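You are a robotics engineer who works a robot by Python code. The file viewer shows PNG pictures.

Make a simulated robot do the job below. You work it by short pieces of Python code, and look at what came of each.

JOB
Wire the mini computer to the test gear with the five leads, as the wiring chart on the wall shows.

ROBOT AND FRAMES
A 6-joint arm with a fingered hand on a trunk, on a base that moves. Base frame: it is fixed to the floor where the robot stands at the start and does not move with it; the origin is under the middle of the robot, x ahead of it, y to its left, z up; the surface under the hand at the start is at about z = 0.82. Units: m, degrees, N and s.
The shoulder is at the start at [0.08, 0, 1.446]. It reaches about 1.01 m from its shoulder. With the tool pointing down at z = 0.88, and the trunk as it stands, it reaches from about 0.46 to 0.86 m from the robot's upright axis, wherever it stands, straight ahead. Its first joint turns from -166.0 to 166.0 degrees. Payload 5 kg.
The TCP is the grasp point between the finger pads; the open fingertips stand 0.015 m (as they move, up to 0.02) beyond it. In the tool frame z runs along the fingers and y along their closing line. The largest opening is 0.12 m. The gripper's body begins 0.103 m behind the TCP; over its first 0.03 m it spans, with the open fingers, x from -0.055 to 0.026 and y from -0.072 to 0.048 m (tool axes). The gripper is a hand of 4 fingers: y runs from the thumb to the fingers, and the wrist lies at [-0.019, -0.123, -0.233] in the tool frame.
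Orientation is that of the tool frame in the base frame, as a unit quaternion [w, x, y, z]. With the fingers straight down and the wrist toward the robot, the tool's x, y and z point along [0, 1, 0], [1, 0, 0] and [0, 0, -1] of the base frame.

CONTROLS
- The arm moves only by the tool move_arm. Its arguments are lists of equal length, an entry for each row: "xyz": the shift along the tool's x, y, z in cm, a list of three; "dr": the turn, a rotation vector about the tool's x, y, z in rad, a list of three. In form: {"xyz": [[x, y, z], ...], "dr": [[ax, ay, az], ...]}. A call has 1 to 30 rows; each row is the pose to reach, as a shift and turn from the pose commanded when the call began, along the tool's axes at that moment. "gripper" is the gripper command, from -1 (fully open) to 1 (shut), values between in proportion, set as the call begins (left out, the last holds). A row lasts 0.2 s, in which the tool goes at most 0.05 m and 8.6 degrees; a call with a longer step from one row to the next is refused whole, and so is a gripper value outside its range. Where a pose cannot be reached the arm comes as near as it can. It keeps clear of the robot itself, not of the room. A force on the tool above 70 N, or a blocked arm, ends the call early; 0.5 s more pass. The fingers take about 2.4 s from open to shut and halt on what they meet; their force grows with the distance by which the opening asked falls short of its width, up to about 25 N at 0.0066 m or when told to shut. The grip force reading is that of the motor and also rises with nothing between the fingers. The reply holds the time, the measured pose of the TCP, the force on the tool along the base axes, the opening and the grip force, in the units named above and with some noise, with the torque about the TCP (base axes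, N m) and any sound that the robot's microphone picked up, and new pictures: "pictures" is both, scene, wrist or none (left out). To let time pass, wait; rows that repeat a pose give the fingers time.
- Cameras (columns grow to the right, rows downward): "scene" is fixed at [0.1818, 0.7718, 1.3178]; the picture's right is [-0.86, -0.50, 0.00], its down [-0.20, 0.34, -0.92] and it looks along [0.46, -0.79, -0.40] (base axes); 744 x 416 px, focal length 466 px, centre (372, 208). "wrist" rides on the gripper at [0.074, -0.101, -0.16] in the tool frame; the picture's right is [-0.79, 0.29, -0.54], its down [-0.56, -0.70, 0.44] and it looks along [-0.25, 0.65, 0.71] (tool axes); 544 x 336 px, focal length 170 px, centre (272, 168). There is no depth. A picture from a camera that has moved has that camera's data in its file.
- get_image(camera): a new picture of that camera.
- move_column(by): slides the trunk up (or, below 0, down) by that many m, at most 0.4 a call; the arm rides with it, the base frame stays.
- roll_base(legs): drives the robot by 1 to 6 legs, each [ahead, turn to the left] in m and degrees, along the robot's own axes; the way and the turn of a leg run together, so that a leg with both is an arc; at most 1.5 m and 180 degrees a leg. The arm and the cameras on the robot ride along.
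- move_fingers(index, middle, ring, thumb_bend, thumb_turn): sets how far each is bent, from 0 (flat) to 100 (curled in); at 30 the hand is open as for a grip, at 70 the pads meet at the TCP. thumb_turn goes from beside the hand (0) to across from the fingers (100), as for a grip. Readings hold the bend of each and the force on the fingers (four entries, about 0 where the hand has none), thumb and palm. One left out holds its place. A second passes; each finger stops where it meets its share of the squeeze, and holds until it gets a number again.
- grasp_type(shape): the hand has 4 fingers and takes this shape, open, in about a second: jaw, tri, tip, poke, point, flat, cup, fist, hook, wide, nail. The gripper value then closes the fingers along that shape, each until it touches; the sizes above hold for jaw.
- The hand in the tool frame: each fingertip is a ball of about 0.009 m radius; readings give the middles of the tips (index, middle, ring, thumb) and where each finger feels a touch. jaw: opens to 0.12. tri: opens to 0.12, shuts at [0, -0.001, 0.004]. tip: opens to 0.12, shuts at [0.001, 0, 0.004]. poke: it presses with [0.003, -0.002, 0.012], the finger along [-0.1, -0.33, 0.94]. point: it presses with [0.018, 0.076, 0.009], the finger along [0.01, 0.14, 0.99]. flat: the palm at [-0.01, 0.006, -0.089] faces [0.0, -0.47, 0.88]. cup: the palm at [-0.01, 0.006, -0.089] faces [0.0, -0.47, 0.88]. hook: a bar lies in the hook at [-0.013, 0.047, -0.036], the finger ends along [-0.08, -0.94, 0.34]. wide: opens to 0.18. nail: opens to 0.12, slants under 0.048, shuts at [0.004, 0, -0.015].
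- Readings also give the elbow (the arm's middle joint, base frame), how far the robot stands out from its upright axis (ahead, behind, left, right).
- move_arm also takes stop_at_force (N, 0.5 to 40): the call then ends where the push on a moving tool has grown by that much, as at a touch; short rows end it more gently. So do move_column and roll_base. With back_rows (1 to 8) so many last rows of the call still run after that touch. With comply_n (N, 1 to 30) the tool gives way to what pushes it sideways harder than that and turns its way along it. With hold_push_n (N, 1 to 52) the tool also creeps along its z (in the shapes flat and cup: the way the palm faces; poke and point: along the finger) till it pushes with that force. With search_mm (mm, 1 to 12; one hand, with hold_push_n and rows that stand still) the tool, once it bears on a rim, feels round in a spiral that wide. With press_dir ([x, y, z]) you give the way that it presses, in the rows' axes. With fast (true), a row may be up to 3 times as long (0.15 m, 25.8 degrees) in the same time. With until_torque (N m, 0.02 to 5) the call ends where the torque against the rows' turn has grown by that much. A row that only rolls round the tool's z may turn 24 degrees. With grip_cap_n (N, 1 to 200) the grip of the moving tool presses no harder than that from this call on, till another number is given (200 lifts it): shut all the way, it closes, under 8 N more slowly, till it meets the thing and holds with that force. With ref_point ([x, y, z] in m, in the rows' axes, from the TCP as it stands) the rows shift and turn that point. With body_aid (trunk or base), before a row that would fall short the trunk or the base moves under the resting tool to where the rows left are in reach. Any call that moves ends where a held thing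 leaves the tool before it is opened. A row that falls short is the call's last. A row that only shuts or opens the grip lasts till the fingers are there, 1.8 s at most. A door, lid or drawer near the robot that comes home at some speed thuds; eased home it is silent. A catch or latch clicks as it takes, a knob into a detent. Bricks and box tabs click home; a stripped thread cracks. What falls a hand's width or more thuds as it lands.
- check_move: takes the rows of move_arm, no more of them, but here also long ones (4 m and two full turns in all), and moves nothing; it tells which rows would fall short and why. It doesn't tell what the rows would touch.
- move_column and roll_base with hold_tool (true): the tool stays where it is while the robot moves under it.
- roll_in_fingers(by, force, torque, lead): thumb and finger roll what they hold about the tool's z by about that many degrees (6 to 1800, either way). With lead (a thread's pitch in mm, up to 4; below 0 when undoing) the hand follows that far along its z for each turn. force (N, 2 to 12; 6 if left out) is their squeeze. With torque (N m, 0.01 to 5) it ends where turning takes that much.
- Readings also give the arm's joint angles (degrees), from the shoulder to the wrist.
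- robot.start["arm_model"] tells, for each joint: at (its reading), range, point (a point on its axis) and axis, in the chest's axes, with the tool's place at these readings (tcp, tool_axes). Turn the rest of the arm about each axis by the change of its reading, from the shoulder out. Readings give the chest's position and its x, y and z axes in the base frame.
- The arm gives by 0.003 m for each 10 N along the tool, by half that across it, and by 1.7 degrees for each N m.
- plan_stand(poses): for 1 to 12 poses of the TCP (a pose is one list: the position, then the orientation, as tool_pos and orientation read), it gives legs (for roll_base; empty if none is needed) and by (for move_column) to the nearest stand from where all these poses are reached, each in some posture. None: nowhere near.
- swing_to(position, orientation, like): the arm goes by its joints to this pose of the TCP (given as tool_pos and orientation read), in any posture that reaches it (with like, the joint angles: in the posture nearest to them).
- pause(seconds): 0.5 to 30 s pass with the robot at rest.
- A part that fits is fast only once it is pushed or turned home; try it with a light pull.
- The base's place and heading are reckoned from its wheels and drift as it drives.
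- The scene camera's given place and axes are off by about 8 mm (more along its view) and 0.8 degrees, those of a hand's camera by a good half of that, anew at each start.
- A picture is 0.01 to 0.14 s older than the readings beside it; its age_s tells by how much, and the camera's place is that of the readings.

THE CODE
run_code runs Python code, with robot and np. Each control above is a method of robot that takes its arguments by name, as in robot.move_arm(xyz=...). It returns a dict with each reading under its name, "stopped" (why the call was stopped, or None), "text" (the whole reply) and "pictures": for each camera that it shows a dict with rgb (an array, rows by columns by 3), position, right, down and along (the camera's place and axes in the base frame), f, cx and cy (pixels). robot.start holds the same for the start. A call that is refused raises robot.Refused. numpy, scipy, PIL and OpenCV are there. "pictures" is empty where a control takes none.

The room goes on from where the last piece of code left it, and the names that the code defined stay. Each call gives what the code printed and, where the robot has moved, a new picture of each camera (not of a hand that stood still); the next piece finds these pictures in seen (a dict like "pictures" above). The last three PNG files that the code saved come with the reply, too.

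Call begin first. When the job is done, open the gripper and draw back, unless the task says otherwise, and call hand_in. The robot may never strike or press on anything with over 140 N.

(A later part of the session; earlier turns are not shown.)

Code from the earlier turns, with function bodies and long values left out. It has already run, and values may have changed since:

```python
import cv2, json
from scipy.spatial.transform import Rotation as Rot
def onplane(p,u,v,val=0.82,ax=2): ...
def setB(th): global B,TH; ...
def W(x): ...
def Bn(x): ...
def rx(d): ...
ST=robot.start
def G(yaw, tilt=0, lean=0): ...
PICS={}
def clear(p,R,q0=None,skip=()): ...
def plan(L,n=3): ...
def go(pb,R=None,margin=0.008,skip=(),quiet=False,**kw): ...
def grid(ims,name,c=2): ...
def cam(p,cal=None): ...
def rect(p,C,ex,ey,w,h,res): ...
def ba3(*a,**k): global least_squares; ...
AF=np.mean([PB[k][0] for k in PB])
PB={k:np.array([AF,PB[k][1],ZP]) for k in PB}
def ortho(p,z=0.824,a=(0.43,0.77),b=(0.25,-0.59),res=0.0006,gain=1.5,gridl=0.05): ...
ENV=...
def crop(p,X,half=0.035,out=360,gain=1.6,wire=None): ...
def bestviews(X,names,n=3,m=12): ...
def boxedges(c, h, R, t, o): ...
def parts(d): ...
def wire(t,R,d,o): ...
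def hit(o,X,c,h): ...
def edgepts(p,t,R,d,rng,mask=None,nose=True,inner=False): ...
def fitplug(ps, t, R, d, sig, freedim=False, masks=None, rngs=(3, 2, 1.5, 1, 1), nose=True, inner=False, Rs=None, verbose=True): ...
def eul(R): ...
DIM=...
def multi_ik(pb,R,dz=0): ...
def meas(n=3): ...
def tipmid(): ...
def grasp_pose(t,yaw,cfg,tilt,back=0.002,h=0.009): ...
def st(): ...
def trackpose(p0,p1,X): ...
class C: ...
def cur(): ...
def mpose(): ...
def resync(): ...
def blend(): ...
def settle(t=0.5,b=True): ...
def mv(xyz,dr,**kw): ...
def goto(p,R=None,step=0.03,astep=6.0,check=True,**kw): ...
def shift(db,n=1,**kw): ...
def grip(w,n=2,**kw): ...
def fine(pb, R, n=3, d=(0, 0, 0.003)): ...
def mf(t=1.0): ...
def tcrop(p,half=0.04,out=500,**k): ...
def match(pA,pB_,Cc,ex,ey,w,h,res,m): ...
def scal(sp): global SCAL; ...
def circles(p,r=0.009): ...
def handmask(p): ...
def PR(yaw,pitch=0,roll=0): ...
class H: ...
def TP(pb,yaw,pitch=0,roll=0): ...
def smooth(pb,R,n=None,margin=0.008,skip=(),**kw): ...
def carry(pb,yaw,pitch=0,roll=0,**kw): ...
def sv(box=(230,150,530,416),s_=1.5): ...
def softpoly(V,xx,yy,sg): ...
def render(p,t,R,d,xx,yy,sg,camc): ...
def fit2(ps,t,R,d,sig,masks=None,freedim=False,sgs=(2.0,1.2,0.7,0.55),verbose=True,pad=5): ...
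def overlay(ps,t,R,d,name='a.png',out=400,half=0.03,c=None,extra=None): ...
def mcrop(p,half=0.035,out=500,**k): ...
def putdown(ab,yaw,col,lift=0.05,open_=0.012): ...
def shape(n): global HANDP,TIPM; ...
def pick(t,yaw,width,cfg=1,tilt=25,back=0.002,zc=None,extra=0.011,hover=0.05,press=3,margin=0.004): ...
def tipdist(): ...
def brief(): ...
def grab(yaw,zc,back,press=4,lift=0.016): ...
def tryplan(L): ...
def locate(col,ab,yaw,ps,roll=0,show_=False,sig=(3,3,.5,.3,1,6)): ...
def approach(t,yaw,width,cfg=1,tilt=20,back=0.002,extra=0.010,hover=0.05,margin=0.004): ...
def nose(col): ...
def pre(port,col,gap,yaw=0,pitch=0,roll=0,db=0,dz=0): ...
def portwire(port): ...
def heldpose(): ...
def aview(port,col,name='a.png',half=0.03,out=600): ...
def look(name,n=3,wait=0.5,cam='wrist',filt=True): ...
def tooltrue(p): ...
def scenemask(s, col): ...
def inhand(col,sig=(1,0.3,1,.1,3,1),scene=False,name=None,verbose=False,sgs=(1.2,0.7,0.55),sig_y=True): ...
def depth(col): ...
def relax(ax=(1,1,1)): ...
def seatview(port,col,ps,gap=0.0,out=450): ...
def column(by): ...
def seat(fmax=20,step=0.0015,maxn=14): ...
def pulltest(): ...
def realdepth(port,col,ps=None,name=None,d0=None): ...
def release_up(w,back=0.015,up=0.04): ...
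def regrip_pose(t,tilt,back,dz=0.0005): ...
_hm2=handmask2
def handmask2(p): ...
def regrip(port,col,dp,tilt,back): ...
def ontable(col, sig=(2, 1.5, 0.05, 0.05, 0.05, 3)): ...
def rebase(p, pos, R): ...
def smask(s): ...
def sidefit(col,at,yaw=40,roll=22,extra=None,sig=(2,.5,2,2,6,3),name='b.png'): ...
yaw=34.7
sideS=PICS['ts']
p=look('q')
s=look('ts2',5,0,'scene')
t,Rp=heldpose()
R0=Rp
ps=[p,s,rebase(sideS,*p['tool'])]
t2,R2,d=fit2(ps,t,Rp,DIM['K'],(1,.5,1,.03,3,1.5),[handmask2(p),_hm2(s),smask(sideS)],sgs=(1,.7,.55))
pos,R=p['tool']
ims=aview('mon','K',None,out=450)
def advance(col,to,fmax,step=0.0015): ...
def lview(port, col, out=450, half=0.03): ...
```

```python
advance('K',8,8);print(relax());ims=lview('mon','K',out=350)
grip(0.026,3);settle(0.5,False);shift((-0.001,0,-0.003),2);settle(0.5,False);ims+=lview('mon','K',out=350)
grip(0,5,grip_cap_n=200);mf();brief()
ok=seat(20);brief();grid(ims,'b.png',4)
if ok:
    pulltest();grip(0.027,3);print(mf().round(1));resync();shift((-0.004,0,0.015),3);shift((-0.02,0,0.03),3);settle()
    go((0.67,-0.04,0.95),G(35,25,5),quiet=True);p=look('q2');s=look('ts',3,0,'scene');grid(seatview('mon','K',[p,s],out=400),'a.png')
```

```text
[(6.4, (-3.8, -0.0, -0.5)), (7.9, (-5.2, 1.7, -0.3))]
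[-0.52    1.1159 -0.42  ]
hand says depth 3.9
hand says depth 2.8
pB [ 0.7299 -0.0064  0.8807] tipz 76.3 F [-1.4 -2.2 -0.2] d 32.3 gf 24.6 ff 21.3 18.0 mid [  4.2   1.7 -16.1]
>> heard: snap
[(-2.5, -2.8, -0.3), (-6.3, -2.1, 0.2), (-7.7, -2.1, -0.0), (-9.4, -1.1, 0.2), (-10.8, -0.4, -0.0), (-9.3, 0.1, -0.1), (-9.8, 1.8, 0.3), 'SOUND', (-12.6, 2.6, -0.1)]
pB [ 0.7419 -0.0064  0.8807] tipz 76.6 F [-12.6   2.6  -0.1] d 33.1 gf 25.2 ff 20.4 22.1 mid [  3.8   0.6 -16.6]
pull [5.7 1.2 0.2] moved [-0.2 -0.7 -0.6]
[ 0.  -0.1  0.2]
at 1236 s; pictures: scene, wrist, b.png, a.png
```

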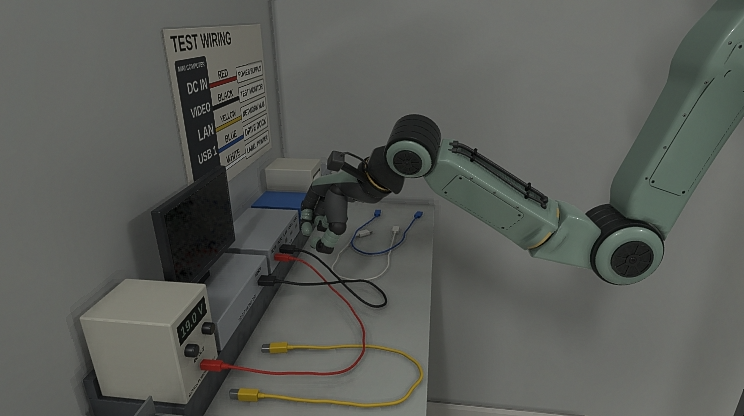

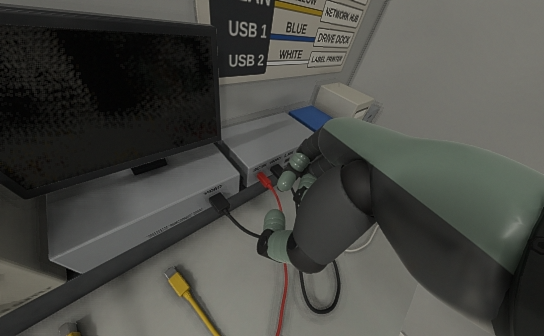

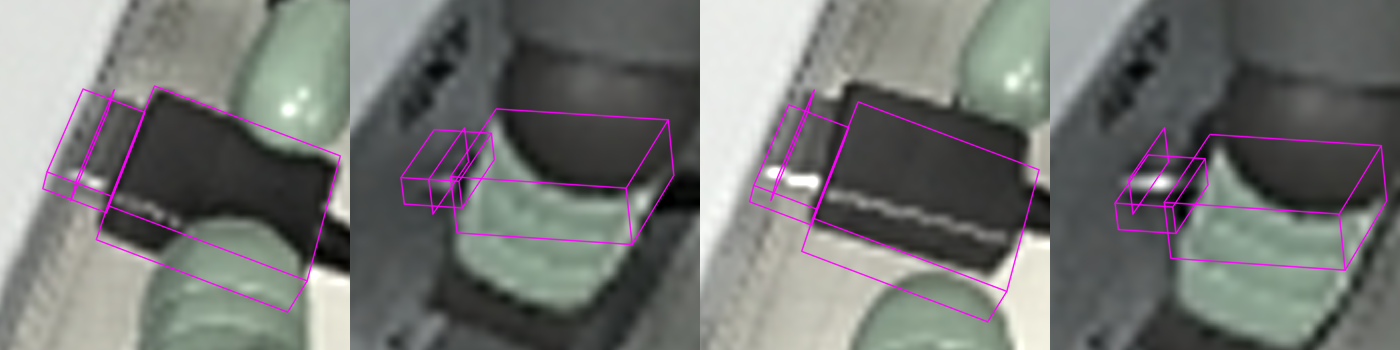

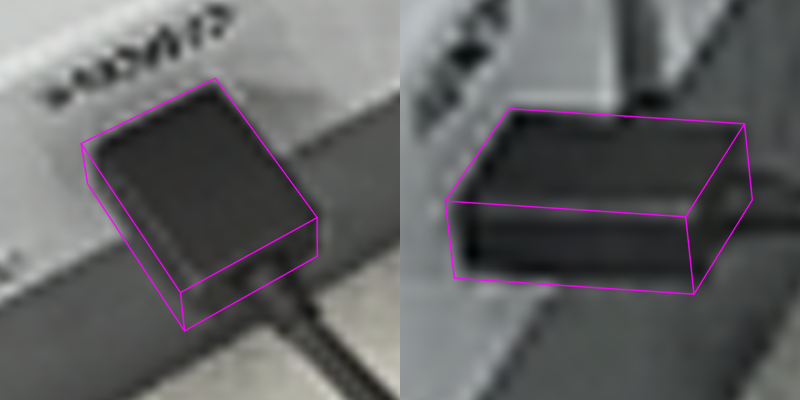

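```python
go((0.63,-0.25,0.98),G(60,15,0),quiet=True)
go((0.61,-0.42,0.95),G(60,15,-8),quiet=True);p1=look('u1')
go((0.60,-0.49,0.91),G(60,15,-3),quiet=True);p2=look('u2');s=look('us',4,0,'scene')
grid([ortho(x,0.825,(0.45,0.77),(-0.1,-0.59),0.0007) for x in(p1,p2)],'a.png',2)
```

```text
Traceback (most recent call last):
  File "code96", line 4, in <module>
    go((0.60,-0.49,0.91),G(60,15,-3),quiet=True);p2=look('u2');s=look('us',4,0,'scene')
    ~~^^^^^^^^^^^^^^^^^^^^^^^^^^^^^^^^^^^^^^^^^^
  File "code8", line 47, in go
    if bad: raise RuntimeError(str(bad))
            ^^^^^^^^^^^^^^^^^^^^^^^^^^^^
RuntimeError: (-0.016, 'palm', 'side')
at 1240 s; pictures: scene, wrist
```

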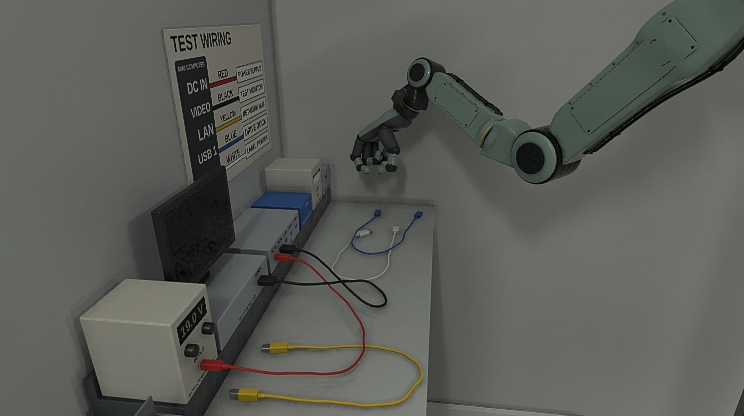

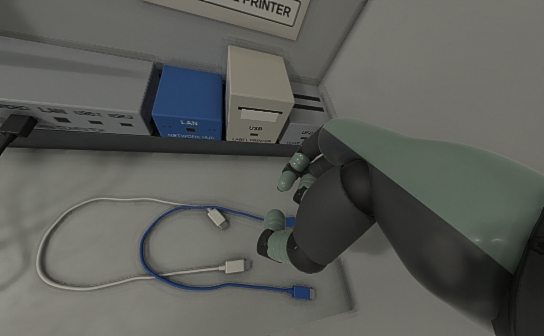

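```python
go((0.57,-0.44,0.90),G(40,15,-3),quiet=True);p2=look('u2');s=look('us',4,0,'scene')
grid([ortho(x,0.825,(0.45,0.77),(-0.1,-0.59),0.0007) for x in(p1,p2)],'a.png',2)
ims=[]
for x in(p1,p2,PICS['g5']):
    im=rect(x,W((0.8865,-0.57,1.02)),-B[:,1],[0,0,-1],0.1,0.16,0.0004)[0];im=np.clip(im*1.7,0,255).astype(np.uint8).copy()
    for k in range(-4,5): cv2.line(im,(125+25*k,0),(125+25*k,10 if k else 20),(255,0,255))
    ims.append(im)
grid(ims,'b.png',3)
```

```text
resync [ 0.0003 -0.0033  0.0037]
at 1242 s; pictures: scene, wrist, a.png, b.png
```

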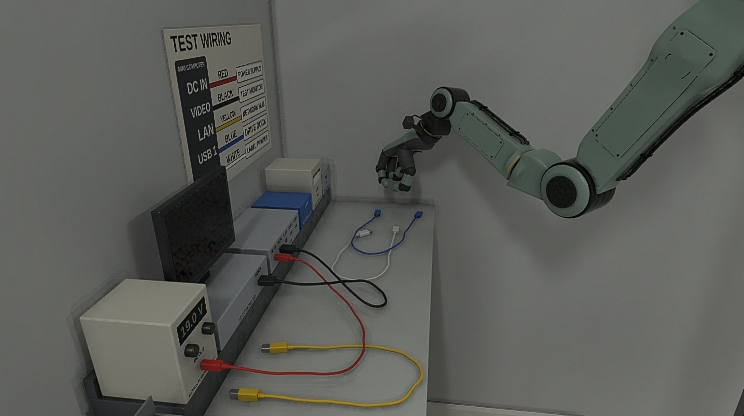

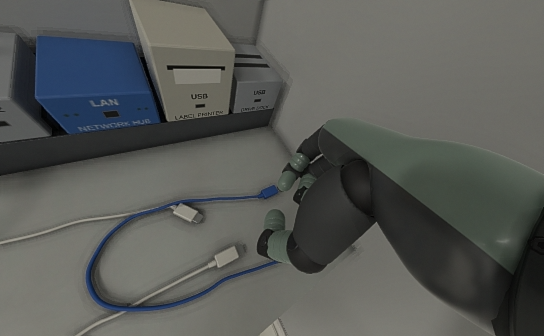

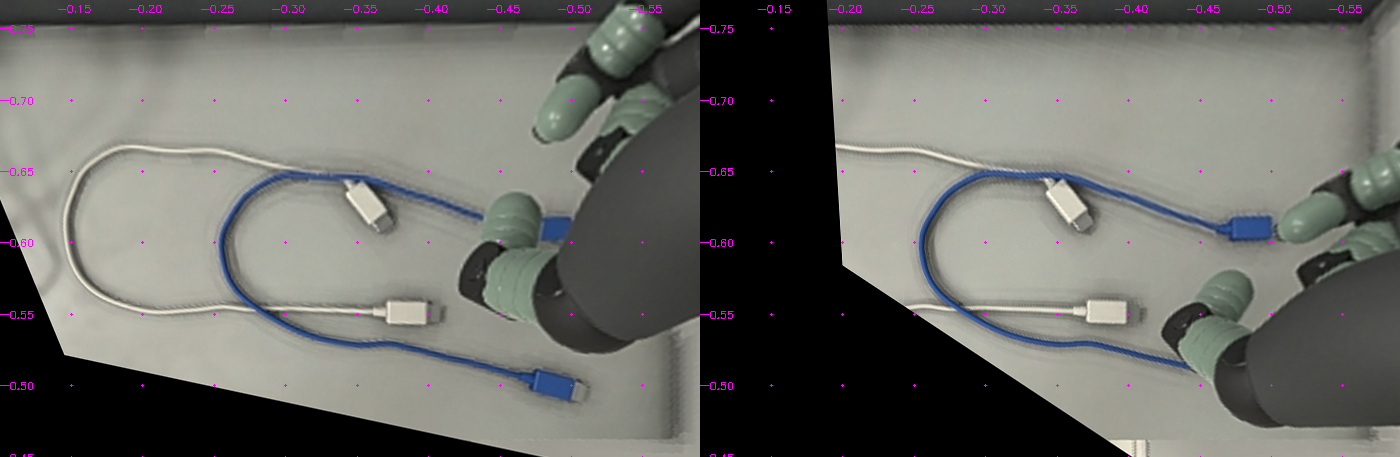

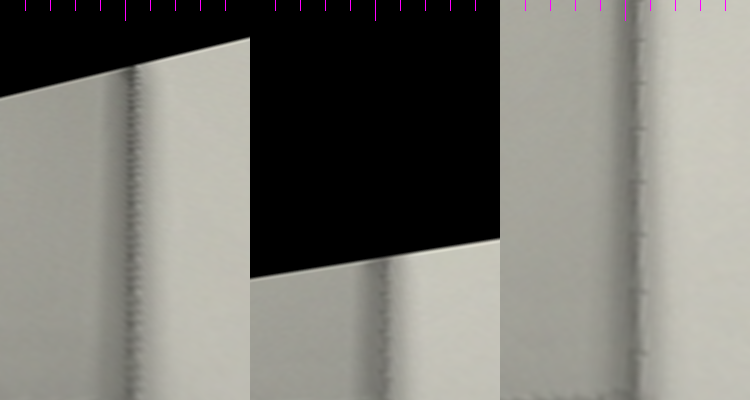

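```python
ENV['side']=((-1,-2,0),(2,-0.573,3));ENV['monitor']=((0.806,-0.056,0.9),(0.83,0.147,1.09))
tB1,yB1=locate('B',(0.6095,-0.486),-90,[p2,s]);tB2,yB2=locate('B',(0.499,-0.488),-102,[p1,s])
print('picks');plan([grasp_pose(tB1,yB1,-1,20),grasp_pose(tB2,yB2,-1,20),grasp_pose(W((0.70,-0.33,0)),0,-1,20)],5)
for y in(-50,-40,-30):
    X=W((0.61,-0.44,0));print(y)
    for cfg,tl in((-1,20),(1,10)):
        pb,R=grasp_pose(X,y,cfg,tl);q,e,o=clear(W(pb),R,[0,30,0,70,-30*cfg,-80,110*cfg]);print(q.round(),round(e,1),[x for x in o if x[2]!='table'][:2])
for port in('u1','u2','prn'):
    pb,R=grasp_pose(W(PB[port]-[0.0135,0,0]),0,1,10,back=0.005);pb[2]+=0.0697;q,e,o=clear(W(pb),R,[0,30,0,70,-30,-80,110]);print(port,q.round(),round(e,1),o[:4])
```

```text
fit rms 0.39 dx [-1.1  0.2 -0.5 -0.1 -0.6  0.8] sd [0.23 0.12 0.33 0.29 0.75 0.41]
B [ 0.6097 -0.4849  0.8245] [-89.2  -0.6  -0.1]
numpy/_core/fromnumeric.py:3860: RuntimeWarning: Mean of empty slice.
  return _methods._mean(a, axis=axis, dtype=dtype,
numpy/_core/_methods.py:144: RuntimeWarning: invalid value encountered in divide
  ret = ret.dtype.type(ret / rcount)
fit rms 0.33 dx [-3.5  1.5 -0.2  0.  -0.6 -2.8] sd [1.18 0.31 0.47 0.3  0.81 0.92]
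B [ 0.5012 -0.4849  0.8248] [-104.8   -0.6    0. ]
picks
[ 0.611 -0.492  0.817] [ 22.  30.   0.  65.  16. -57. -56.] err 0.0 [(-0.001, 'tips', 'table'), (0.002, 'index', 'table'), (0.003, 'thumb', 'table'), (0.024, 'curled', 'table'), (0.053, 'curled', 'side')]
[ 0.5   -0.492  0.817] [ 27.  17.   0.  86.   7. -62. -42.] err 0.0 [(-0.001, 'tips', 'table'), (0.002, 'index', 'table'), (0.003, 'thumb', 'table'), (0.024, 'curled', 'table'), (0.044, 'curled', 'side')]
[ 0.707 -0.329  0.817] [  14.   59.    0.   12.   41.  -79. -143.] err 29.5 [(-0.001, 'tips', 'table'), (0.002, 'index', 'table'), (0.003, 'thumb', 'table'), (0.016, 'curled', 'rail'), (0.017, 'curled', 'low')]
-50
[  26.   35.    0.   56.   38.  -74. -100.] 0.0 [(0.042, 'arm', 'side'), (0.049, 'wrist', 'side')]
[  4.  48.   0.  31. -37. -89. 122.] 0.0 [(0.014, 'cam', 'prn'), (0.049, 'cam', 'low')]
-40
[  26.   40.    0.   48.   41.  -78. -111.] 0.0 [(0.02, 'arm', 'side'), (0.027, 'wrist', 'side')]
[  4.  41.   0.  45. -38. -88. 109.] 0.0 [(0.021, 'cam', 'prn'), (0.053, 'cam', 'low')]
-30
[  27.   46.    0.   36.   42.  -80. -122.] 0.0 [(-0.0, 'arm', 'side'), (0.007, 'wrist', 'side')]
[  5.  36.   0.  55. -38. -84.  98.] 0.0 [(0.031, 'cam', 'prn'), (0.059, 'cam', 'low')]
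u1 [-18.  35.   0.  68. -36. -90.  85.] 0.0 [(0.009, 'index', 'low'), (0.009, 'thumb', 'low'), (0.009, 'tips', 'low'), (0.017, 'cam', 'monitor')]
u2 [-14.  35.   0.  67. -35. -88.  83.] 0.0 [(0.009, 'index', 'low'), (0.009, 'thumb', 'low'), (0.009, 'tips', 'low'), (0.022, 'tips', 'rail')]
prn [  2.  45.   0.  49. -31. -72.  73.] 0.0 [(0.009, 'index', 'low'), (0.009, 'index', 'prn'), (0.009, 'thumb', 'low'), (0.009, 'thumb', 'prn')]
at 1242 s; pictures: none, as the robot has not moved
```

```python
go((0.60,-0.44,0.92),G(90,-12,0),quiet=True)
approach(tB1,yB1,0.015,cfg=-1,tilt=14,back=0.002,extra=0.009);grab(yB1,0.8248,0.002,press=4)
p=look('t');s=look('ts',3,0,'scene');ims=[mcrop(p,out=400),mcrop(s,out=400)]
tryplan([((0.65,-0.40,0.85),-60,0,0),((0.68,-0.31,0.845),-20,0,0),((0.68,-0.31,0.825),-20,0,0)])
carry((0.66,-0.38,0.85),-55,margin=0.001,n=14);brief()
carry((0.68,-0.31,0.842),-20,margin=0.001,n=14);brief()
p=look('t');ims+=[mcrop(p,out=400)];grid(ims,'a.png',3)
putdown((0.68,-0.31),-20,'B',lift=0.05,open_=0.008)
```

```text
touch
pB [ 0.6114 -0.4905  0.8167] tipz 9.3 F [0.1 0.5 1.3] d 42.6 gf 0.0 ff 0.8 0.1 mid [  3.6  -1.  -14.9]
pB [ 0.6118 -0.4894  0.8153] tipz 9.3 F [-0.3 -0.2  3.8] d 30.7 gf 5.3 ff 6.0 4.3 mid [  4.   -2.4 -16.5]
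pB [ 0.6118 -0.4894  0.8153] tipz 8.2 F [-0.1  0.2  6. ] d 30.0 gf 10.0 ff 12.5 9.7 mid [  4.2  -2.8 -15.4]
pB [ 0.6115 -0.49    0.8292] tipz 22.0 F [ 0.4  0.3 -0.2] d 30.7 gf 10.0 ff 7.6 7.4 mid [  3.9  -2.4 -15.2]
((0.65, -0.4, 0.85), -60, 0, 0) [ 20.  35.   0.  61.  33. -73. -79.] 0.0 (0.024, 'tips', 'table')
((0.68, -0.31, 0.845), -20, 0, 0) [  14.   47.    0.   39.   40.  -85. -114.] 0.0 (0.019, 'tips', 'table')
((0.68, -0.31, 0.825), -20, 0, 0) [  14.   48.    0.   32.   40.  -81. -117.] 0.0 (-0.001, 'tips', 'table')
pB [ 0.6656 -0.3831  0.8405] tipz 33.4 F [-0.9 -0.3 -0.2] d 28.5 gf 10.6 ff 7.5 7.1 mid [  4.7  -2.5 -15.5]
pB [ 0.6864 -0.3093  0.8325] tipz 25.3 F [ 0.3  0.4 -0.3] d 29.1 gf 10.2 ff 8.1 7.5 mid [  4.8  -2.9 -15.4]
touch [ 0.6791 -0.3095  0.8289]
at 1275 s; pictures: scene, wrist, a.png
```

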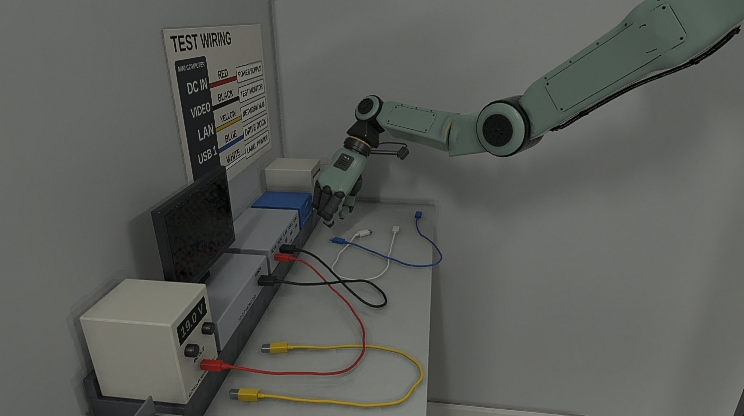

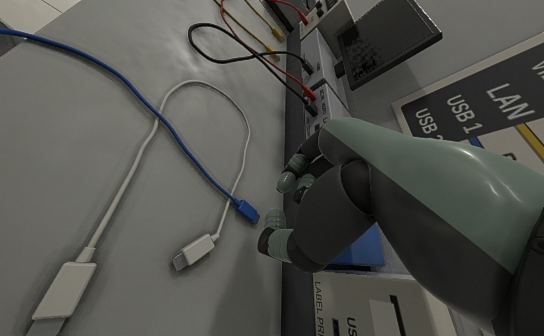

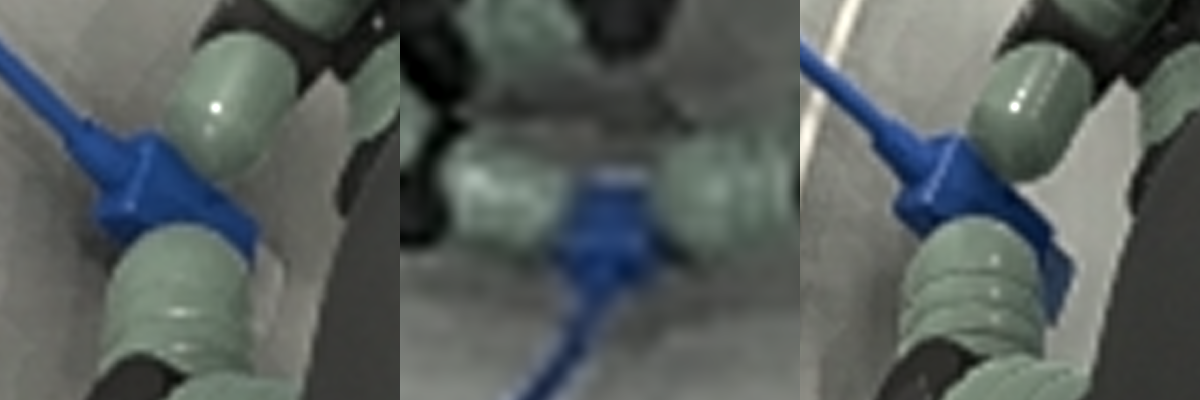

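```python
go((0.62,-0.36,0.93),G(110,-10,0),quiet=True);go((0.56,-0.46,0.90),G(75,0,-8),quiet=True);p=look('u3');s=look('us',4,0,'scene')
print(Bn(onplane(s,418,215,0.825)))
grid([ortho(p,0.825,(0.42,0.77),(-0.1,-0.59),0.0007)],'a.png',1)
tB2,yB2=locate('B',Bn(onplane(s,418,215,0.825))[:2],-95,[p,s]);grid(H.im,'b.png')
```

```text
[ 0.5009 -0.48    0.825 ]
fit rms 0.36 dx [ 5.2  0.5 -0.1  0.  -1.2 -0.1] sd [0.24 0.08 0.3  0.29 0.77 0.39]
B [ 0.5009 -0.4853  0.8249] [-95.1  -1.2   0. ]
at 1280 s; pictures: scene, wrist, a.png, b.png
```

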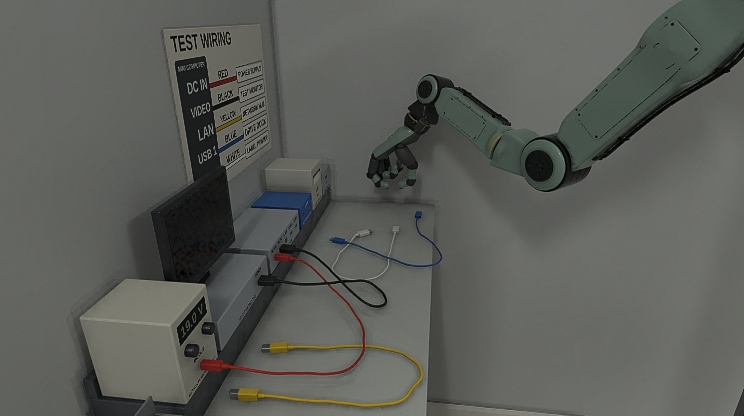

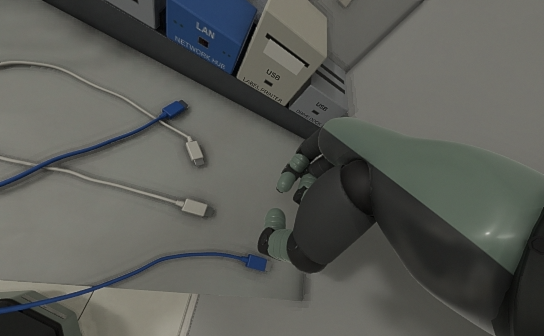

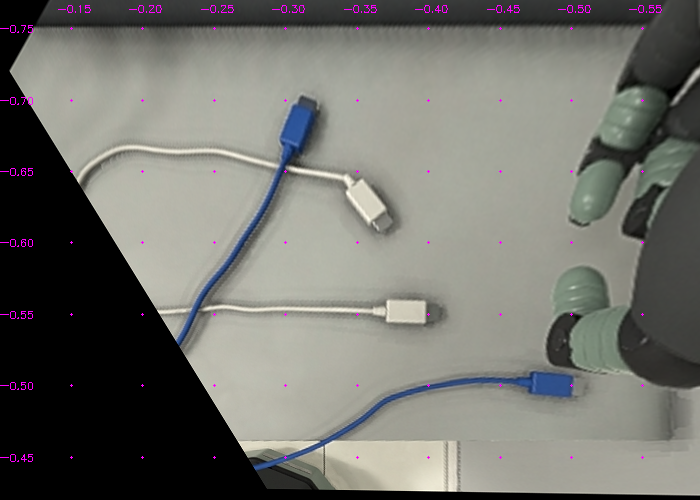

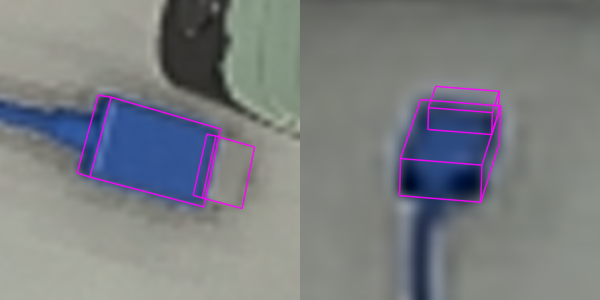

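```python
approach(tB2,yB2,0.015,cfg=-1,tilt=16,back=0.002,extra=0.009);grab(yB2,0.8248,0.002,press=4)
carry((0.57,-0.47,0.86),-65,margin=0.001,n=14)
carry((0.625,-0.44,0.845),-38,margin=0.001,n=14);brief()
putdown((0.625,-0.44),-38,'B',lift=0.05,open_=0.008)
go((0.60,-0.44,0.93),G(90,0,0),quiet=True);go((0.60,-0.46,0.92),G(45,10,0),quiet=True);p=look('u3');s=look('us',4,0,'scene')
grid([ortho(p,0.825,(0.42,0.77),(-0.1,-0.59),0.0007)],'a.png',1)
```

```text
touch
pB [ 0.5009 -0.4907  0.8177] tipz 10.9 F [0.4 0.6 1.6] d 42.9 gf 0.0 ff 1.9 0.1 mid [  3.8  -0.8 -16. ]
pB [ 0.5007 -0.491   0.8166] tipz 10.2 F [0.6 0.  3.2] d 29.5 gf 5.0 ff 7.1 4.5 mid [  3.6  -2.2 -16.3]
pB [ 0.5007 -0.491   0.8166] tipz 10.2 F [0.5 0.6 4.1] d 29.5 gf 9.6 ff 11.7 8.8 mid [  3.6  -2.2 -16.3]
pB [ 0.4997 -0.4909  0.8316] tipz 24.7 F [ 0.2 -0.2 -0.5] d 29.9 gf 4.0 ff 4.1 3.8 mid [  4.   -2.1 -15.8]
pB [ 0.6312 -0.4419  0.8368] tipz 29.9 F [-0.4 -0.2  0. ] d 29.9 gf 4.6 ff 3.9 3.5 mid [  4.   -2.1 -15.8]
touch [ 0.6266 -0.4396  0.8253]
at 1313 s; pictures: scene, wrist, a.png
```

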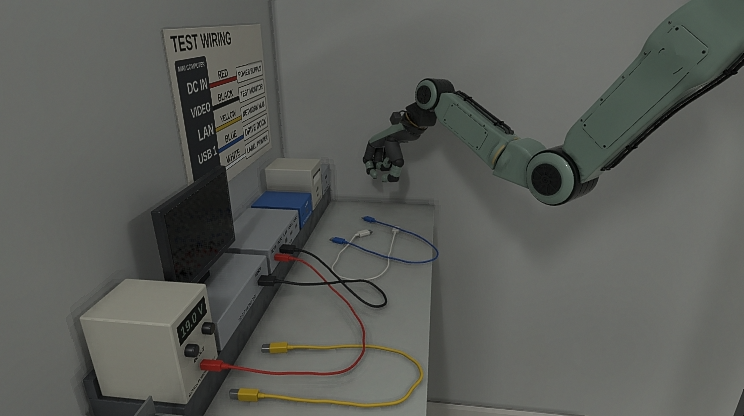

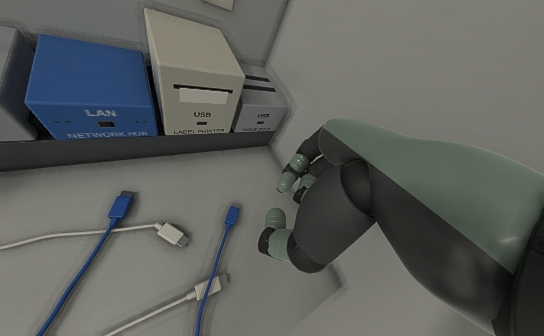

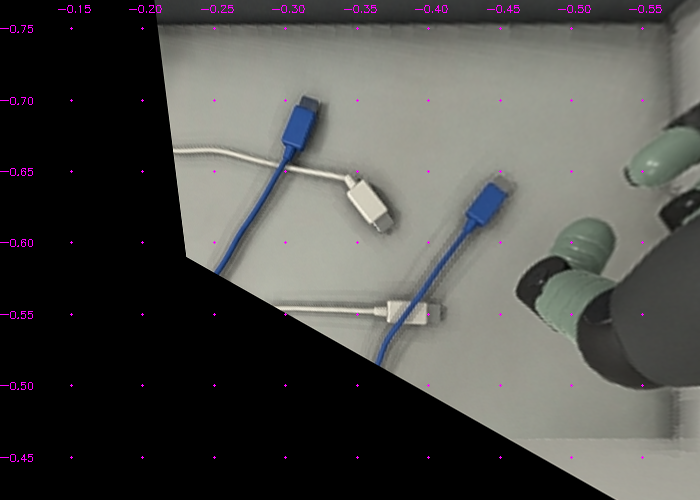

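```python
tB2,yB2=locate('B',(0.627,-0.44),-38,[p,s])
approach(tB2,yB2,0.015,cfg=1,tilt=12,back=0.005,extra=0.009);grab(yB2,0.8248,0.005,press=4);grip(0,2,grip_cap_n=200);brief()
inhand('B',sig=(1,.3,1,.03,.03,.5));ims=H.im
carry((0.66,-0.38,0.92),-20,margin=0.001,n=14)
carry((0.69,-0.22,0.92),0,margin=0.001,n=20)
smooth(*pre('u1','B',0.015),margin=0.002);settle()
fine(*pre('u1','B',0.003),3,d=(-0.003,0,0));look('q',1);brief()
grid(ims+aview('u1','B',None,out=450),'a.png',3)
```

```text
fit rms 0.38 dx [-0.6 -0.3 -0.1 -0.1  0.4  0.6] sd [0.14 0.08 0.16 0.29 0.59 0.36]
B [ 0.6263 -0.4398  0.8249] [-37.4   0.4  -0.1]
touch
pB [ 0.6214 -0.4375  0.8145] tipz 9.9 F [-0.4 -1.  -0.5] d 43.7 gf 0.1 ff 0.2 0.4 mid [  2.9  -0.5 -16.2]
pB [ 0.6214 -0.4367  0.8115] tipz 7.4 F [0.1 0.5 3.8] d 29.9 gf 4.8 ff 5.4 6.3 mid [  4.2  -1.9 -16.4]
pB [ 0.6214 -0.4367  0.8115] tipz 8.0 F [-0.7  1.3  4.2] d 29.5 gf 10.3 ff 10.7 10.9 mid [  4.3  -1.7 -17. ]
pB [ 0.6215 -0.4365  0.8269] tipz 21.6 F [-0.1  0.1 -0.4] d 31.6 gf 4.1 ff 3.8 4.0 mid [  3.7  -2.8 -15.2]
pB [ 0.6215 -0.4365  0.8269] tipz 22.5 F [ 0.1 -0.  -0.1] d 30.6 gf 10.4 ff 10.4 10.3 mid [  4.5  -1.7 -16. ]
held: off [  9.  -2. -11.] rel tips [ 4.7 -0.2 -3.3] ypr [-33.2   0.    0. ] nose [ 647.7 -452.6  839.8] d 30.4 gf 11.8
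pB [ 0.72   -0.1978  0.8832] tipz 78.6 F [-0.1  0.   0.2] d 28.8 gf 11.8 ff 10.8 10.7 mid [  4.8  -1.9 -15.8]
at 1346 s; pictures: scene, wrist, a.png
```

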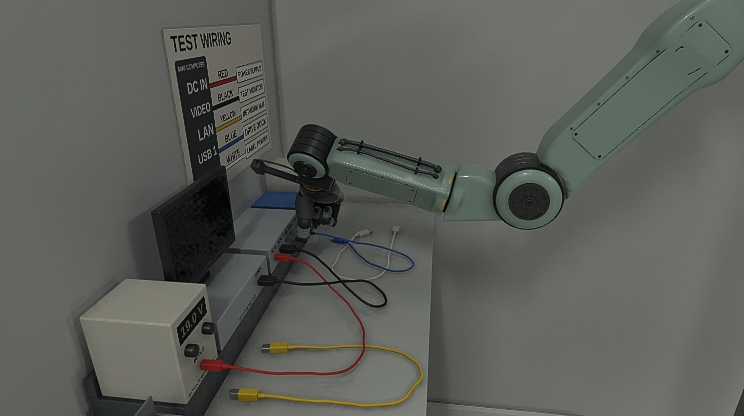

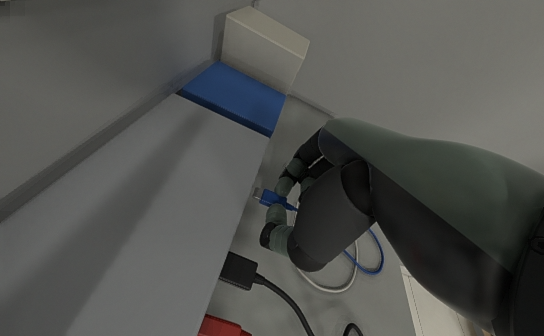

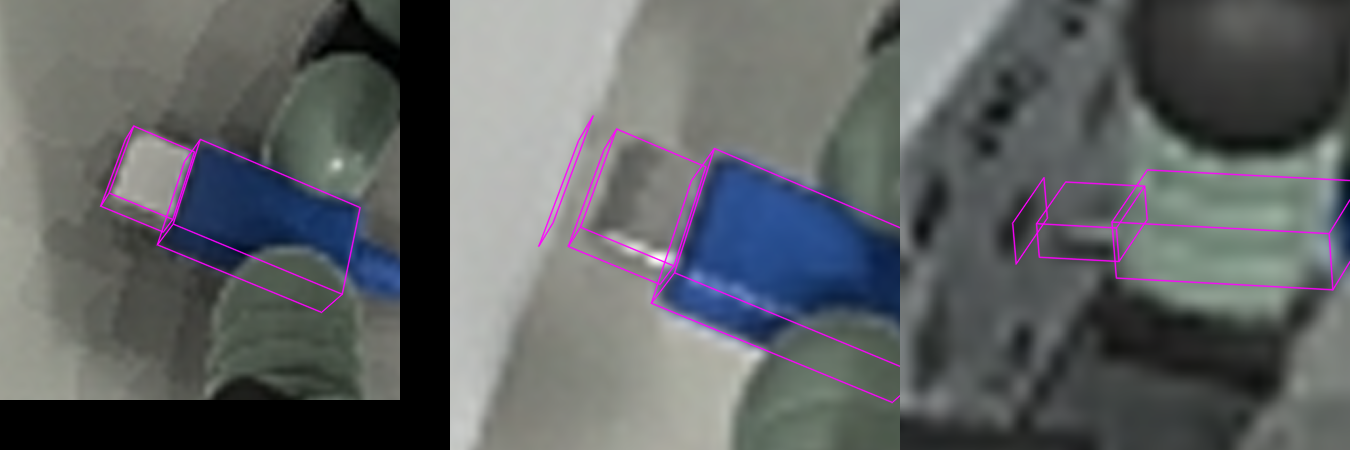

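```python
smooth(*pre('u1','B',0.02),margin=0.002)
sidefit('B',(0.68,-0.19,0.93),yaw=45,roll=12,sig=(1,.4,1.5,.03,6,2))
print(Rot.from_matrix(H.Rrel@np.diag([1,-1,-1])).as_euler('ZYX',degrees=True))
```

```text
side: d ypr [-4.5  7.1 -0.3] rel tips [ 6.  -1.  -2.9] d 29.4 gf 11.1
[  0.2745 -19.0559   0.2358]
at 1353 s; pictures: scene, wrist, b.png
```

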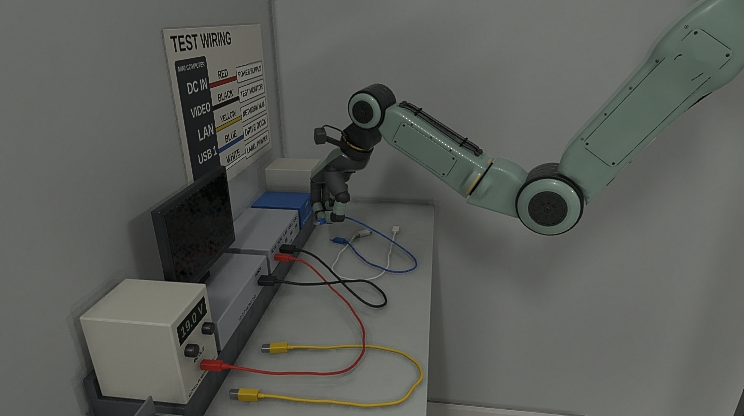

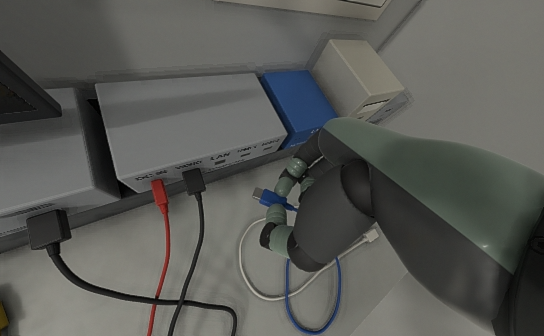

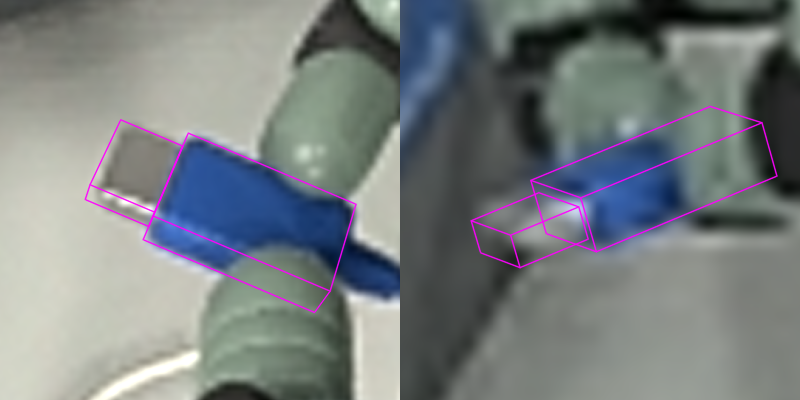

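```python
def toport(port,col,gap=0.003):
    smooth(*pre(port,col,0.015),margin=0.002);settle()
    fine(*pre(port,col,gap),3,d=(-0.003,0,0));look('q',1)
    goto(W(pre(port,col,0.001)[0]),pre(port,col,0.001)[1]);brief()
    return aview(port,col,None,out=400)
ims=toport('u1','B')
advance('B',5,4.5);grid(ims+lview('u1','B',out=400),'a.png',4)
```

```text
pB [ 0.7237 -0.198   0.8825] tipz 77.9 F [ 0.9 -0.6 -1.3] d 29.7 gf 11.2 ff 10.4 10.5 mid [  3.8  -2.2 -16. ]
[(0.4, (0.1, 0.0, -0.2)), (1.9, (-0.1, -0.1, -0.1)), (3.4, (-0.3, 0.2, -0.6)), (4.9, (-2.3, -0.0, -0.6))]
hand says depth 4.6
at 1367 s; pictures: scene, wrist, a.png
```

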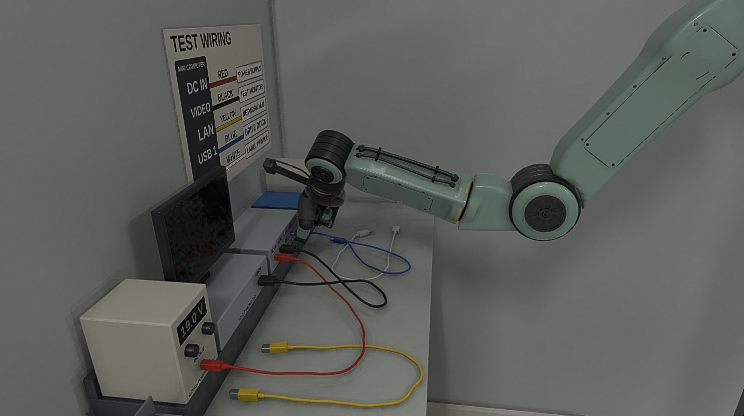

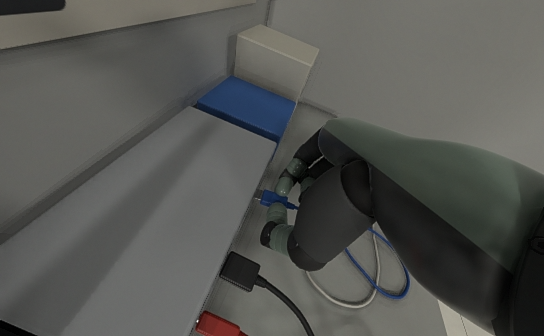

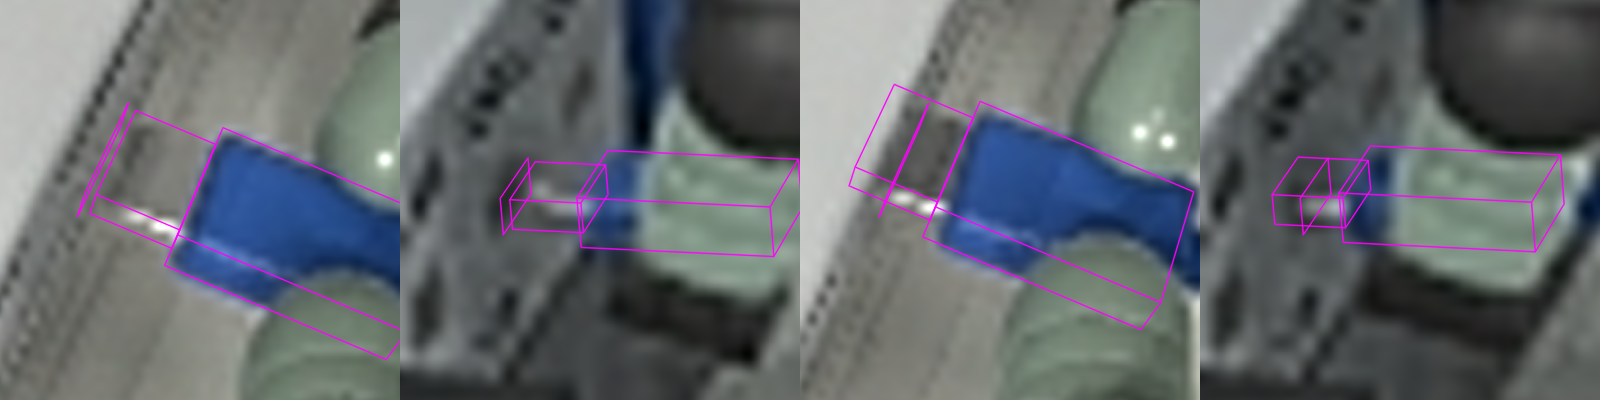

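```python
advance('B',8.5,6.5);print(relax());ims=lview('u1','B',out=400);resync()
release_up(0.022)
shape('tip');grip(0.023,3)
t=W(PB['u1']-[nose('B')-0.005,0,0]);pb,R=regrip_pose(t,30,0.004)
go(pb+[-0.018,0,0.035],R,quiet=True,margin=0.002);p=look('q2');s=look('ts',3,0,'scene')
grid(ims+seatview('u1','B',[p,s],gap=0.005,out=400),'a.png',4)
```

```text
[(6.4, (-4.1, -0.9, -0.9)), (7.9, (-4.0, -1.0, -0.7)), (9.4, (-6.9, -1.9, -0.7))]
[ 0.9073  0.3238 -0.64  ]
hand says depth 6.2
at 1383 s; pictures: scene, wrist, a.png
```

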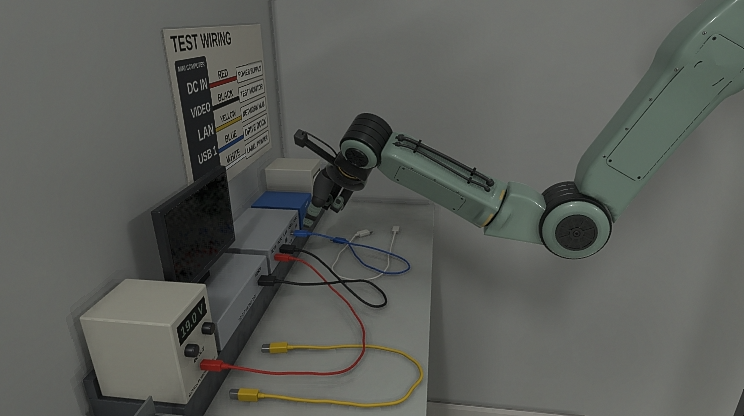

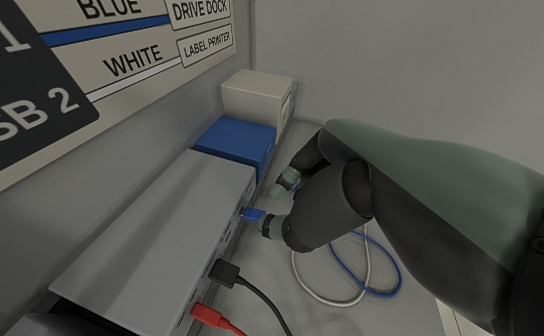

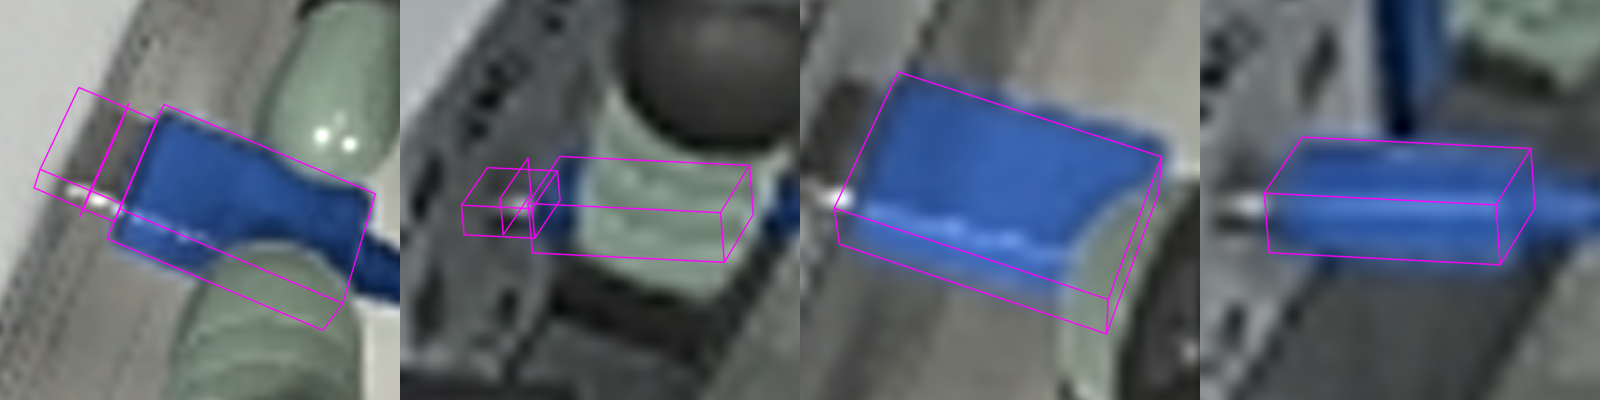

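```python
pb,R=regrip_pose(W(PB['dock']-[0.0135,0,0]),30,0.005);q,e,o=clear(W(pb),R);print(q.round(),e,o[:6])
def regrip(port,col,dp,tilt,back):
    t=W(PB[port]-[nose(col)-dp,0,0]);pb,R=regrip_pose(t,tilt,back,dz=0.0)
    fine(pb,R,3,d=(-0.002,0,0.007));look('q',1)
    grip(0,6,grip_cap_n=6);mf();grip(0,2,grip_cap_n=200);print(relax((1,1,1)));brief()
    look('q',1);H.off=C.R.T@(t-C.p);H.Rrel=B.T@C.R;ims=lview(port,col,out=400)
    log=[]
    for i in range(7):
        shift((-0.0015,0,0));log.append(tuple(float(x) for x in mf(0.5).round(1)))
    print(log);shift((-0.006,0,0));settle();brief()
    return ims+lview(port,col,out=400)
grid(regrip('u1','B',0.004,30,0.005),'a.png',4)
```

```text
[ 13.  41.   0.  53. -20. -52.  72.] 4.2959751027733205e-13 [(0.004, 'index', 'side'), (0.006, 'curled', 'side'), (0.006, 'palm', 'side'), (0.009, 'tips', 'dock'), (0.009, 'tips', 'low'), (0.014, 'index', 'dock')]
[-0.433  -0.6448 -0.07  ]
pB [ 0.7253 -0.1983  0.8985] tipz 74.8 F [-0.4 -0.6 -0.1] d 29.1 gf 25.5 ff 23.6 22.9 mid [ 1.2 -0.4  3.9]
hand says depth 4.8
[(2.0, 0.5, -0.2), (-0.7, 0.0, -0.3), (-0.0, -0.2, -0.2), (-0.6, -0.3, 0.4), (0.1, 0.0, -0.3), (0.0, -0.1, -0.1), (-0.2, -0.5, -0.2)]
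pB [ 0.709  -0.1977  0.8984] tipz 75.0 F [-0.2  0.  -0.1] d 27.6 gf 25.7 ff 23.6 23.6 mid [2.2 0.3 4. ]
hand says depth -13.5
at 1402 s; pictures: scene, wrist, a.png
```

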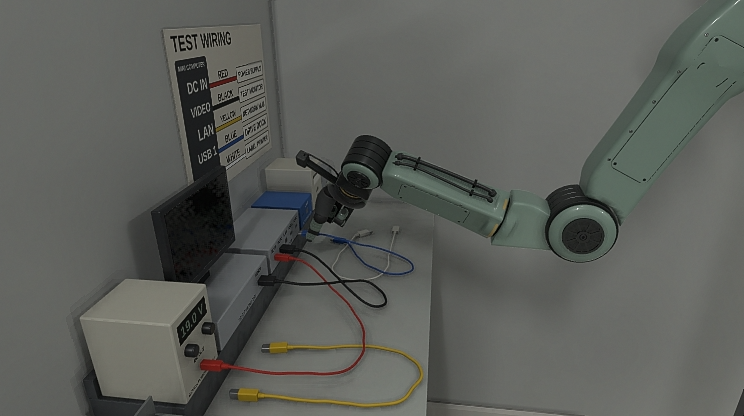

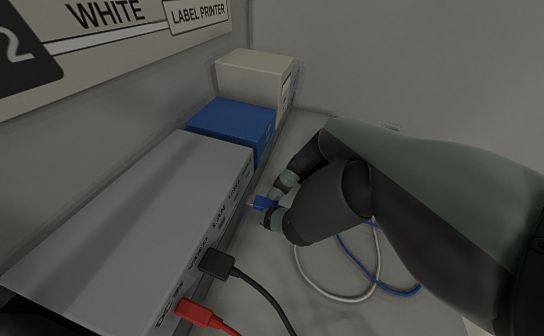

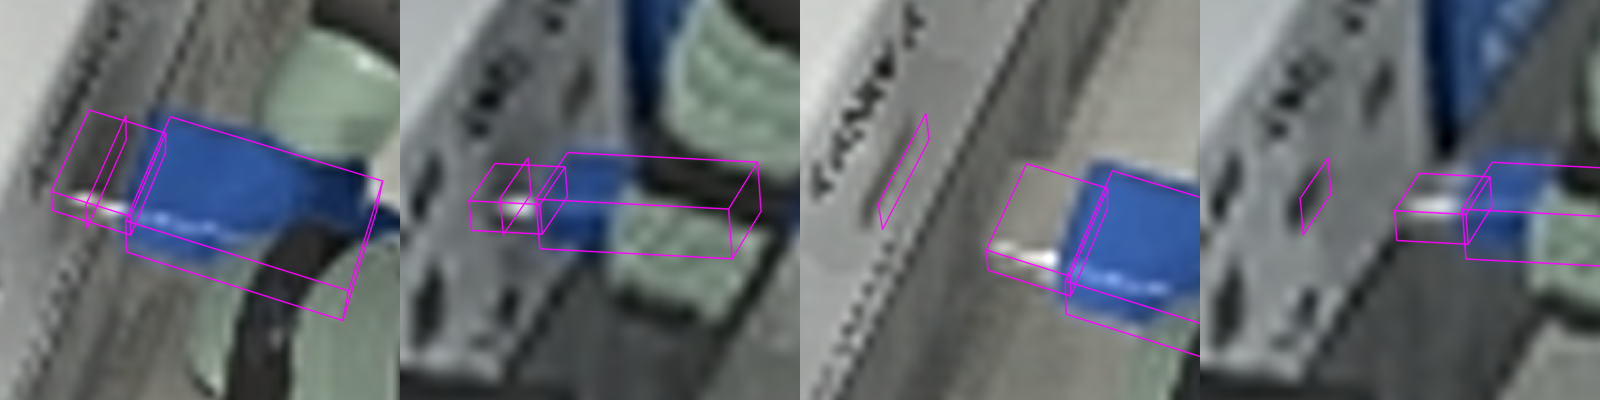

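```python
inhand('B',sig=(1.5,.5,.7,.03,.03,.03),sig_y=False);ims=H.im
smooth(*pre('u1','B',0.04,dz=0.02),margin=0.002)
smooth(*pre('dock','B',0.04,dz=0.02,db=0.03),margin=0.002,n=30)
p_,R_=pre('dock','B',0.018);go(p_,R_,margin=0.001,step=0.005,stop_at_force=3);settle()
for g in(0.018,0.015,0.012):
    goto(W(pre('dock','B',g)[0]),R_);look('q',1)
inhand('B',sig=(1,.3,.5,.03,.03,.03),sig_y=False);print(PB['dock'])
grid(ims+aview('dock','B',None,out=500),'a.png',3)
```

```text
held: off [ 6.9 -0.7  7.7] rel tips [ 6.   1.  -0.8] ypr [ 0.1 -0.   0.1] nose [ 742.  -196.6  895.2] d 27.6 gf 25.4
t 1413.1 pB [ 0.7003 -0.5191  0.8998] F [ 0.5 -0.2 -0.9] T [ 0.03 -0.03 -0.01] w 0.0091 gf 24.8 ff [23.2, 0.1, 0.0, 0.0, 23.4, 0.1] q [14.5, 36.3, 0.0, 62.3, -17.6, -55.3, 68.2] elbB [ 0.291 -0.196  1.079] stop None
held: off [ 6.8 -0.3  8.2] rel tips [ 6.8  0.  -1.1] ypr [-0.4  0.1  0. ] nose [ 740.7 -519.   895.3] d 28.9 gf 25.5
[ 0.7528 -0.5183  0.8957]
at 1418 s; pictures: scene, wrist, a.png
```

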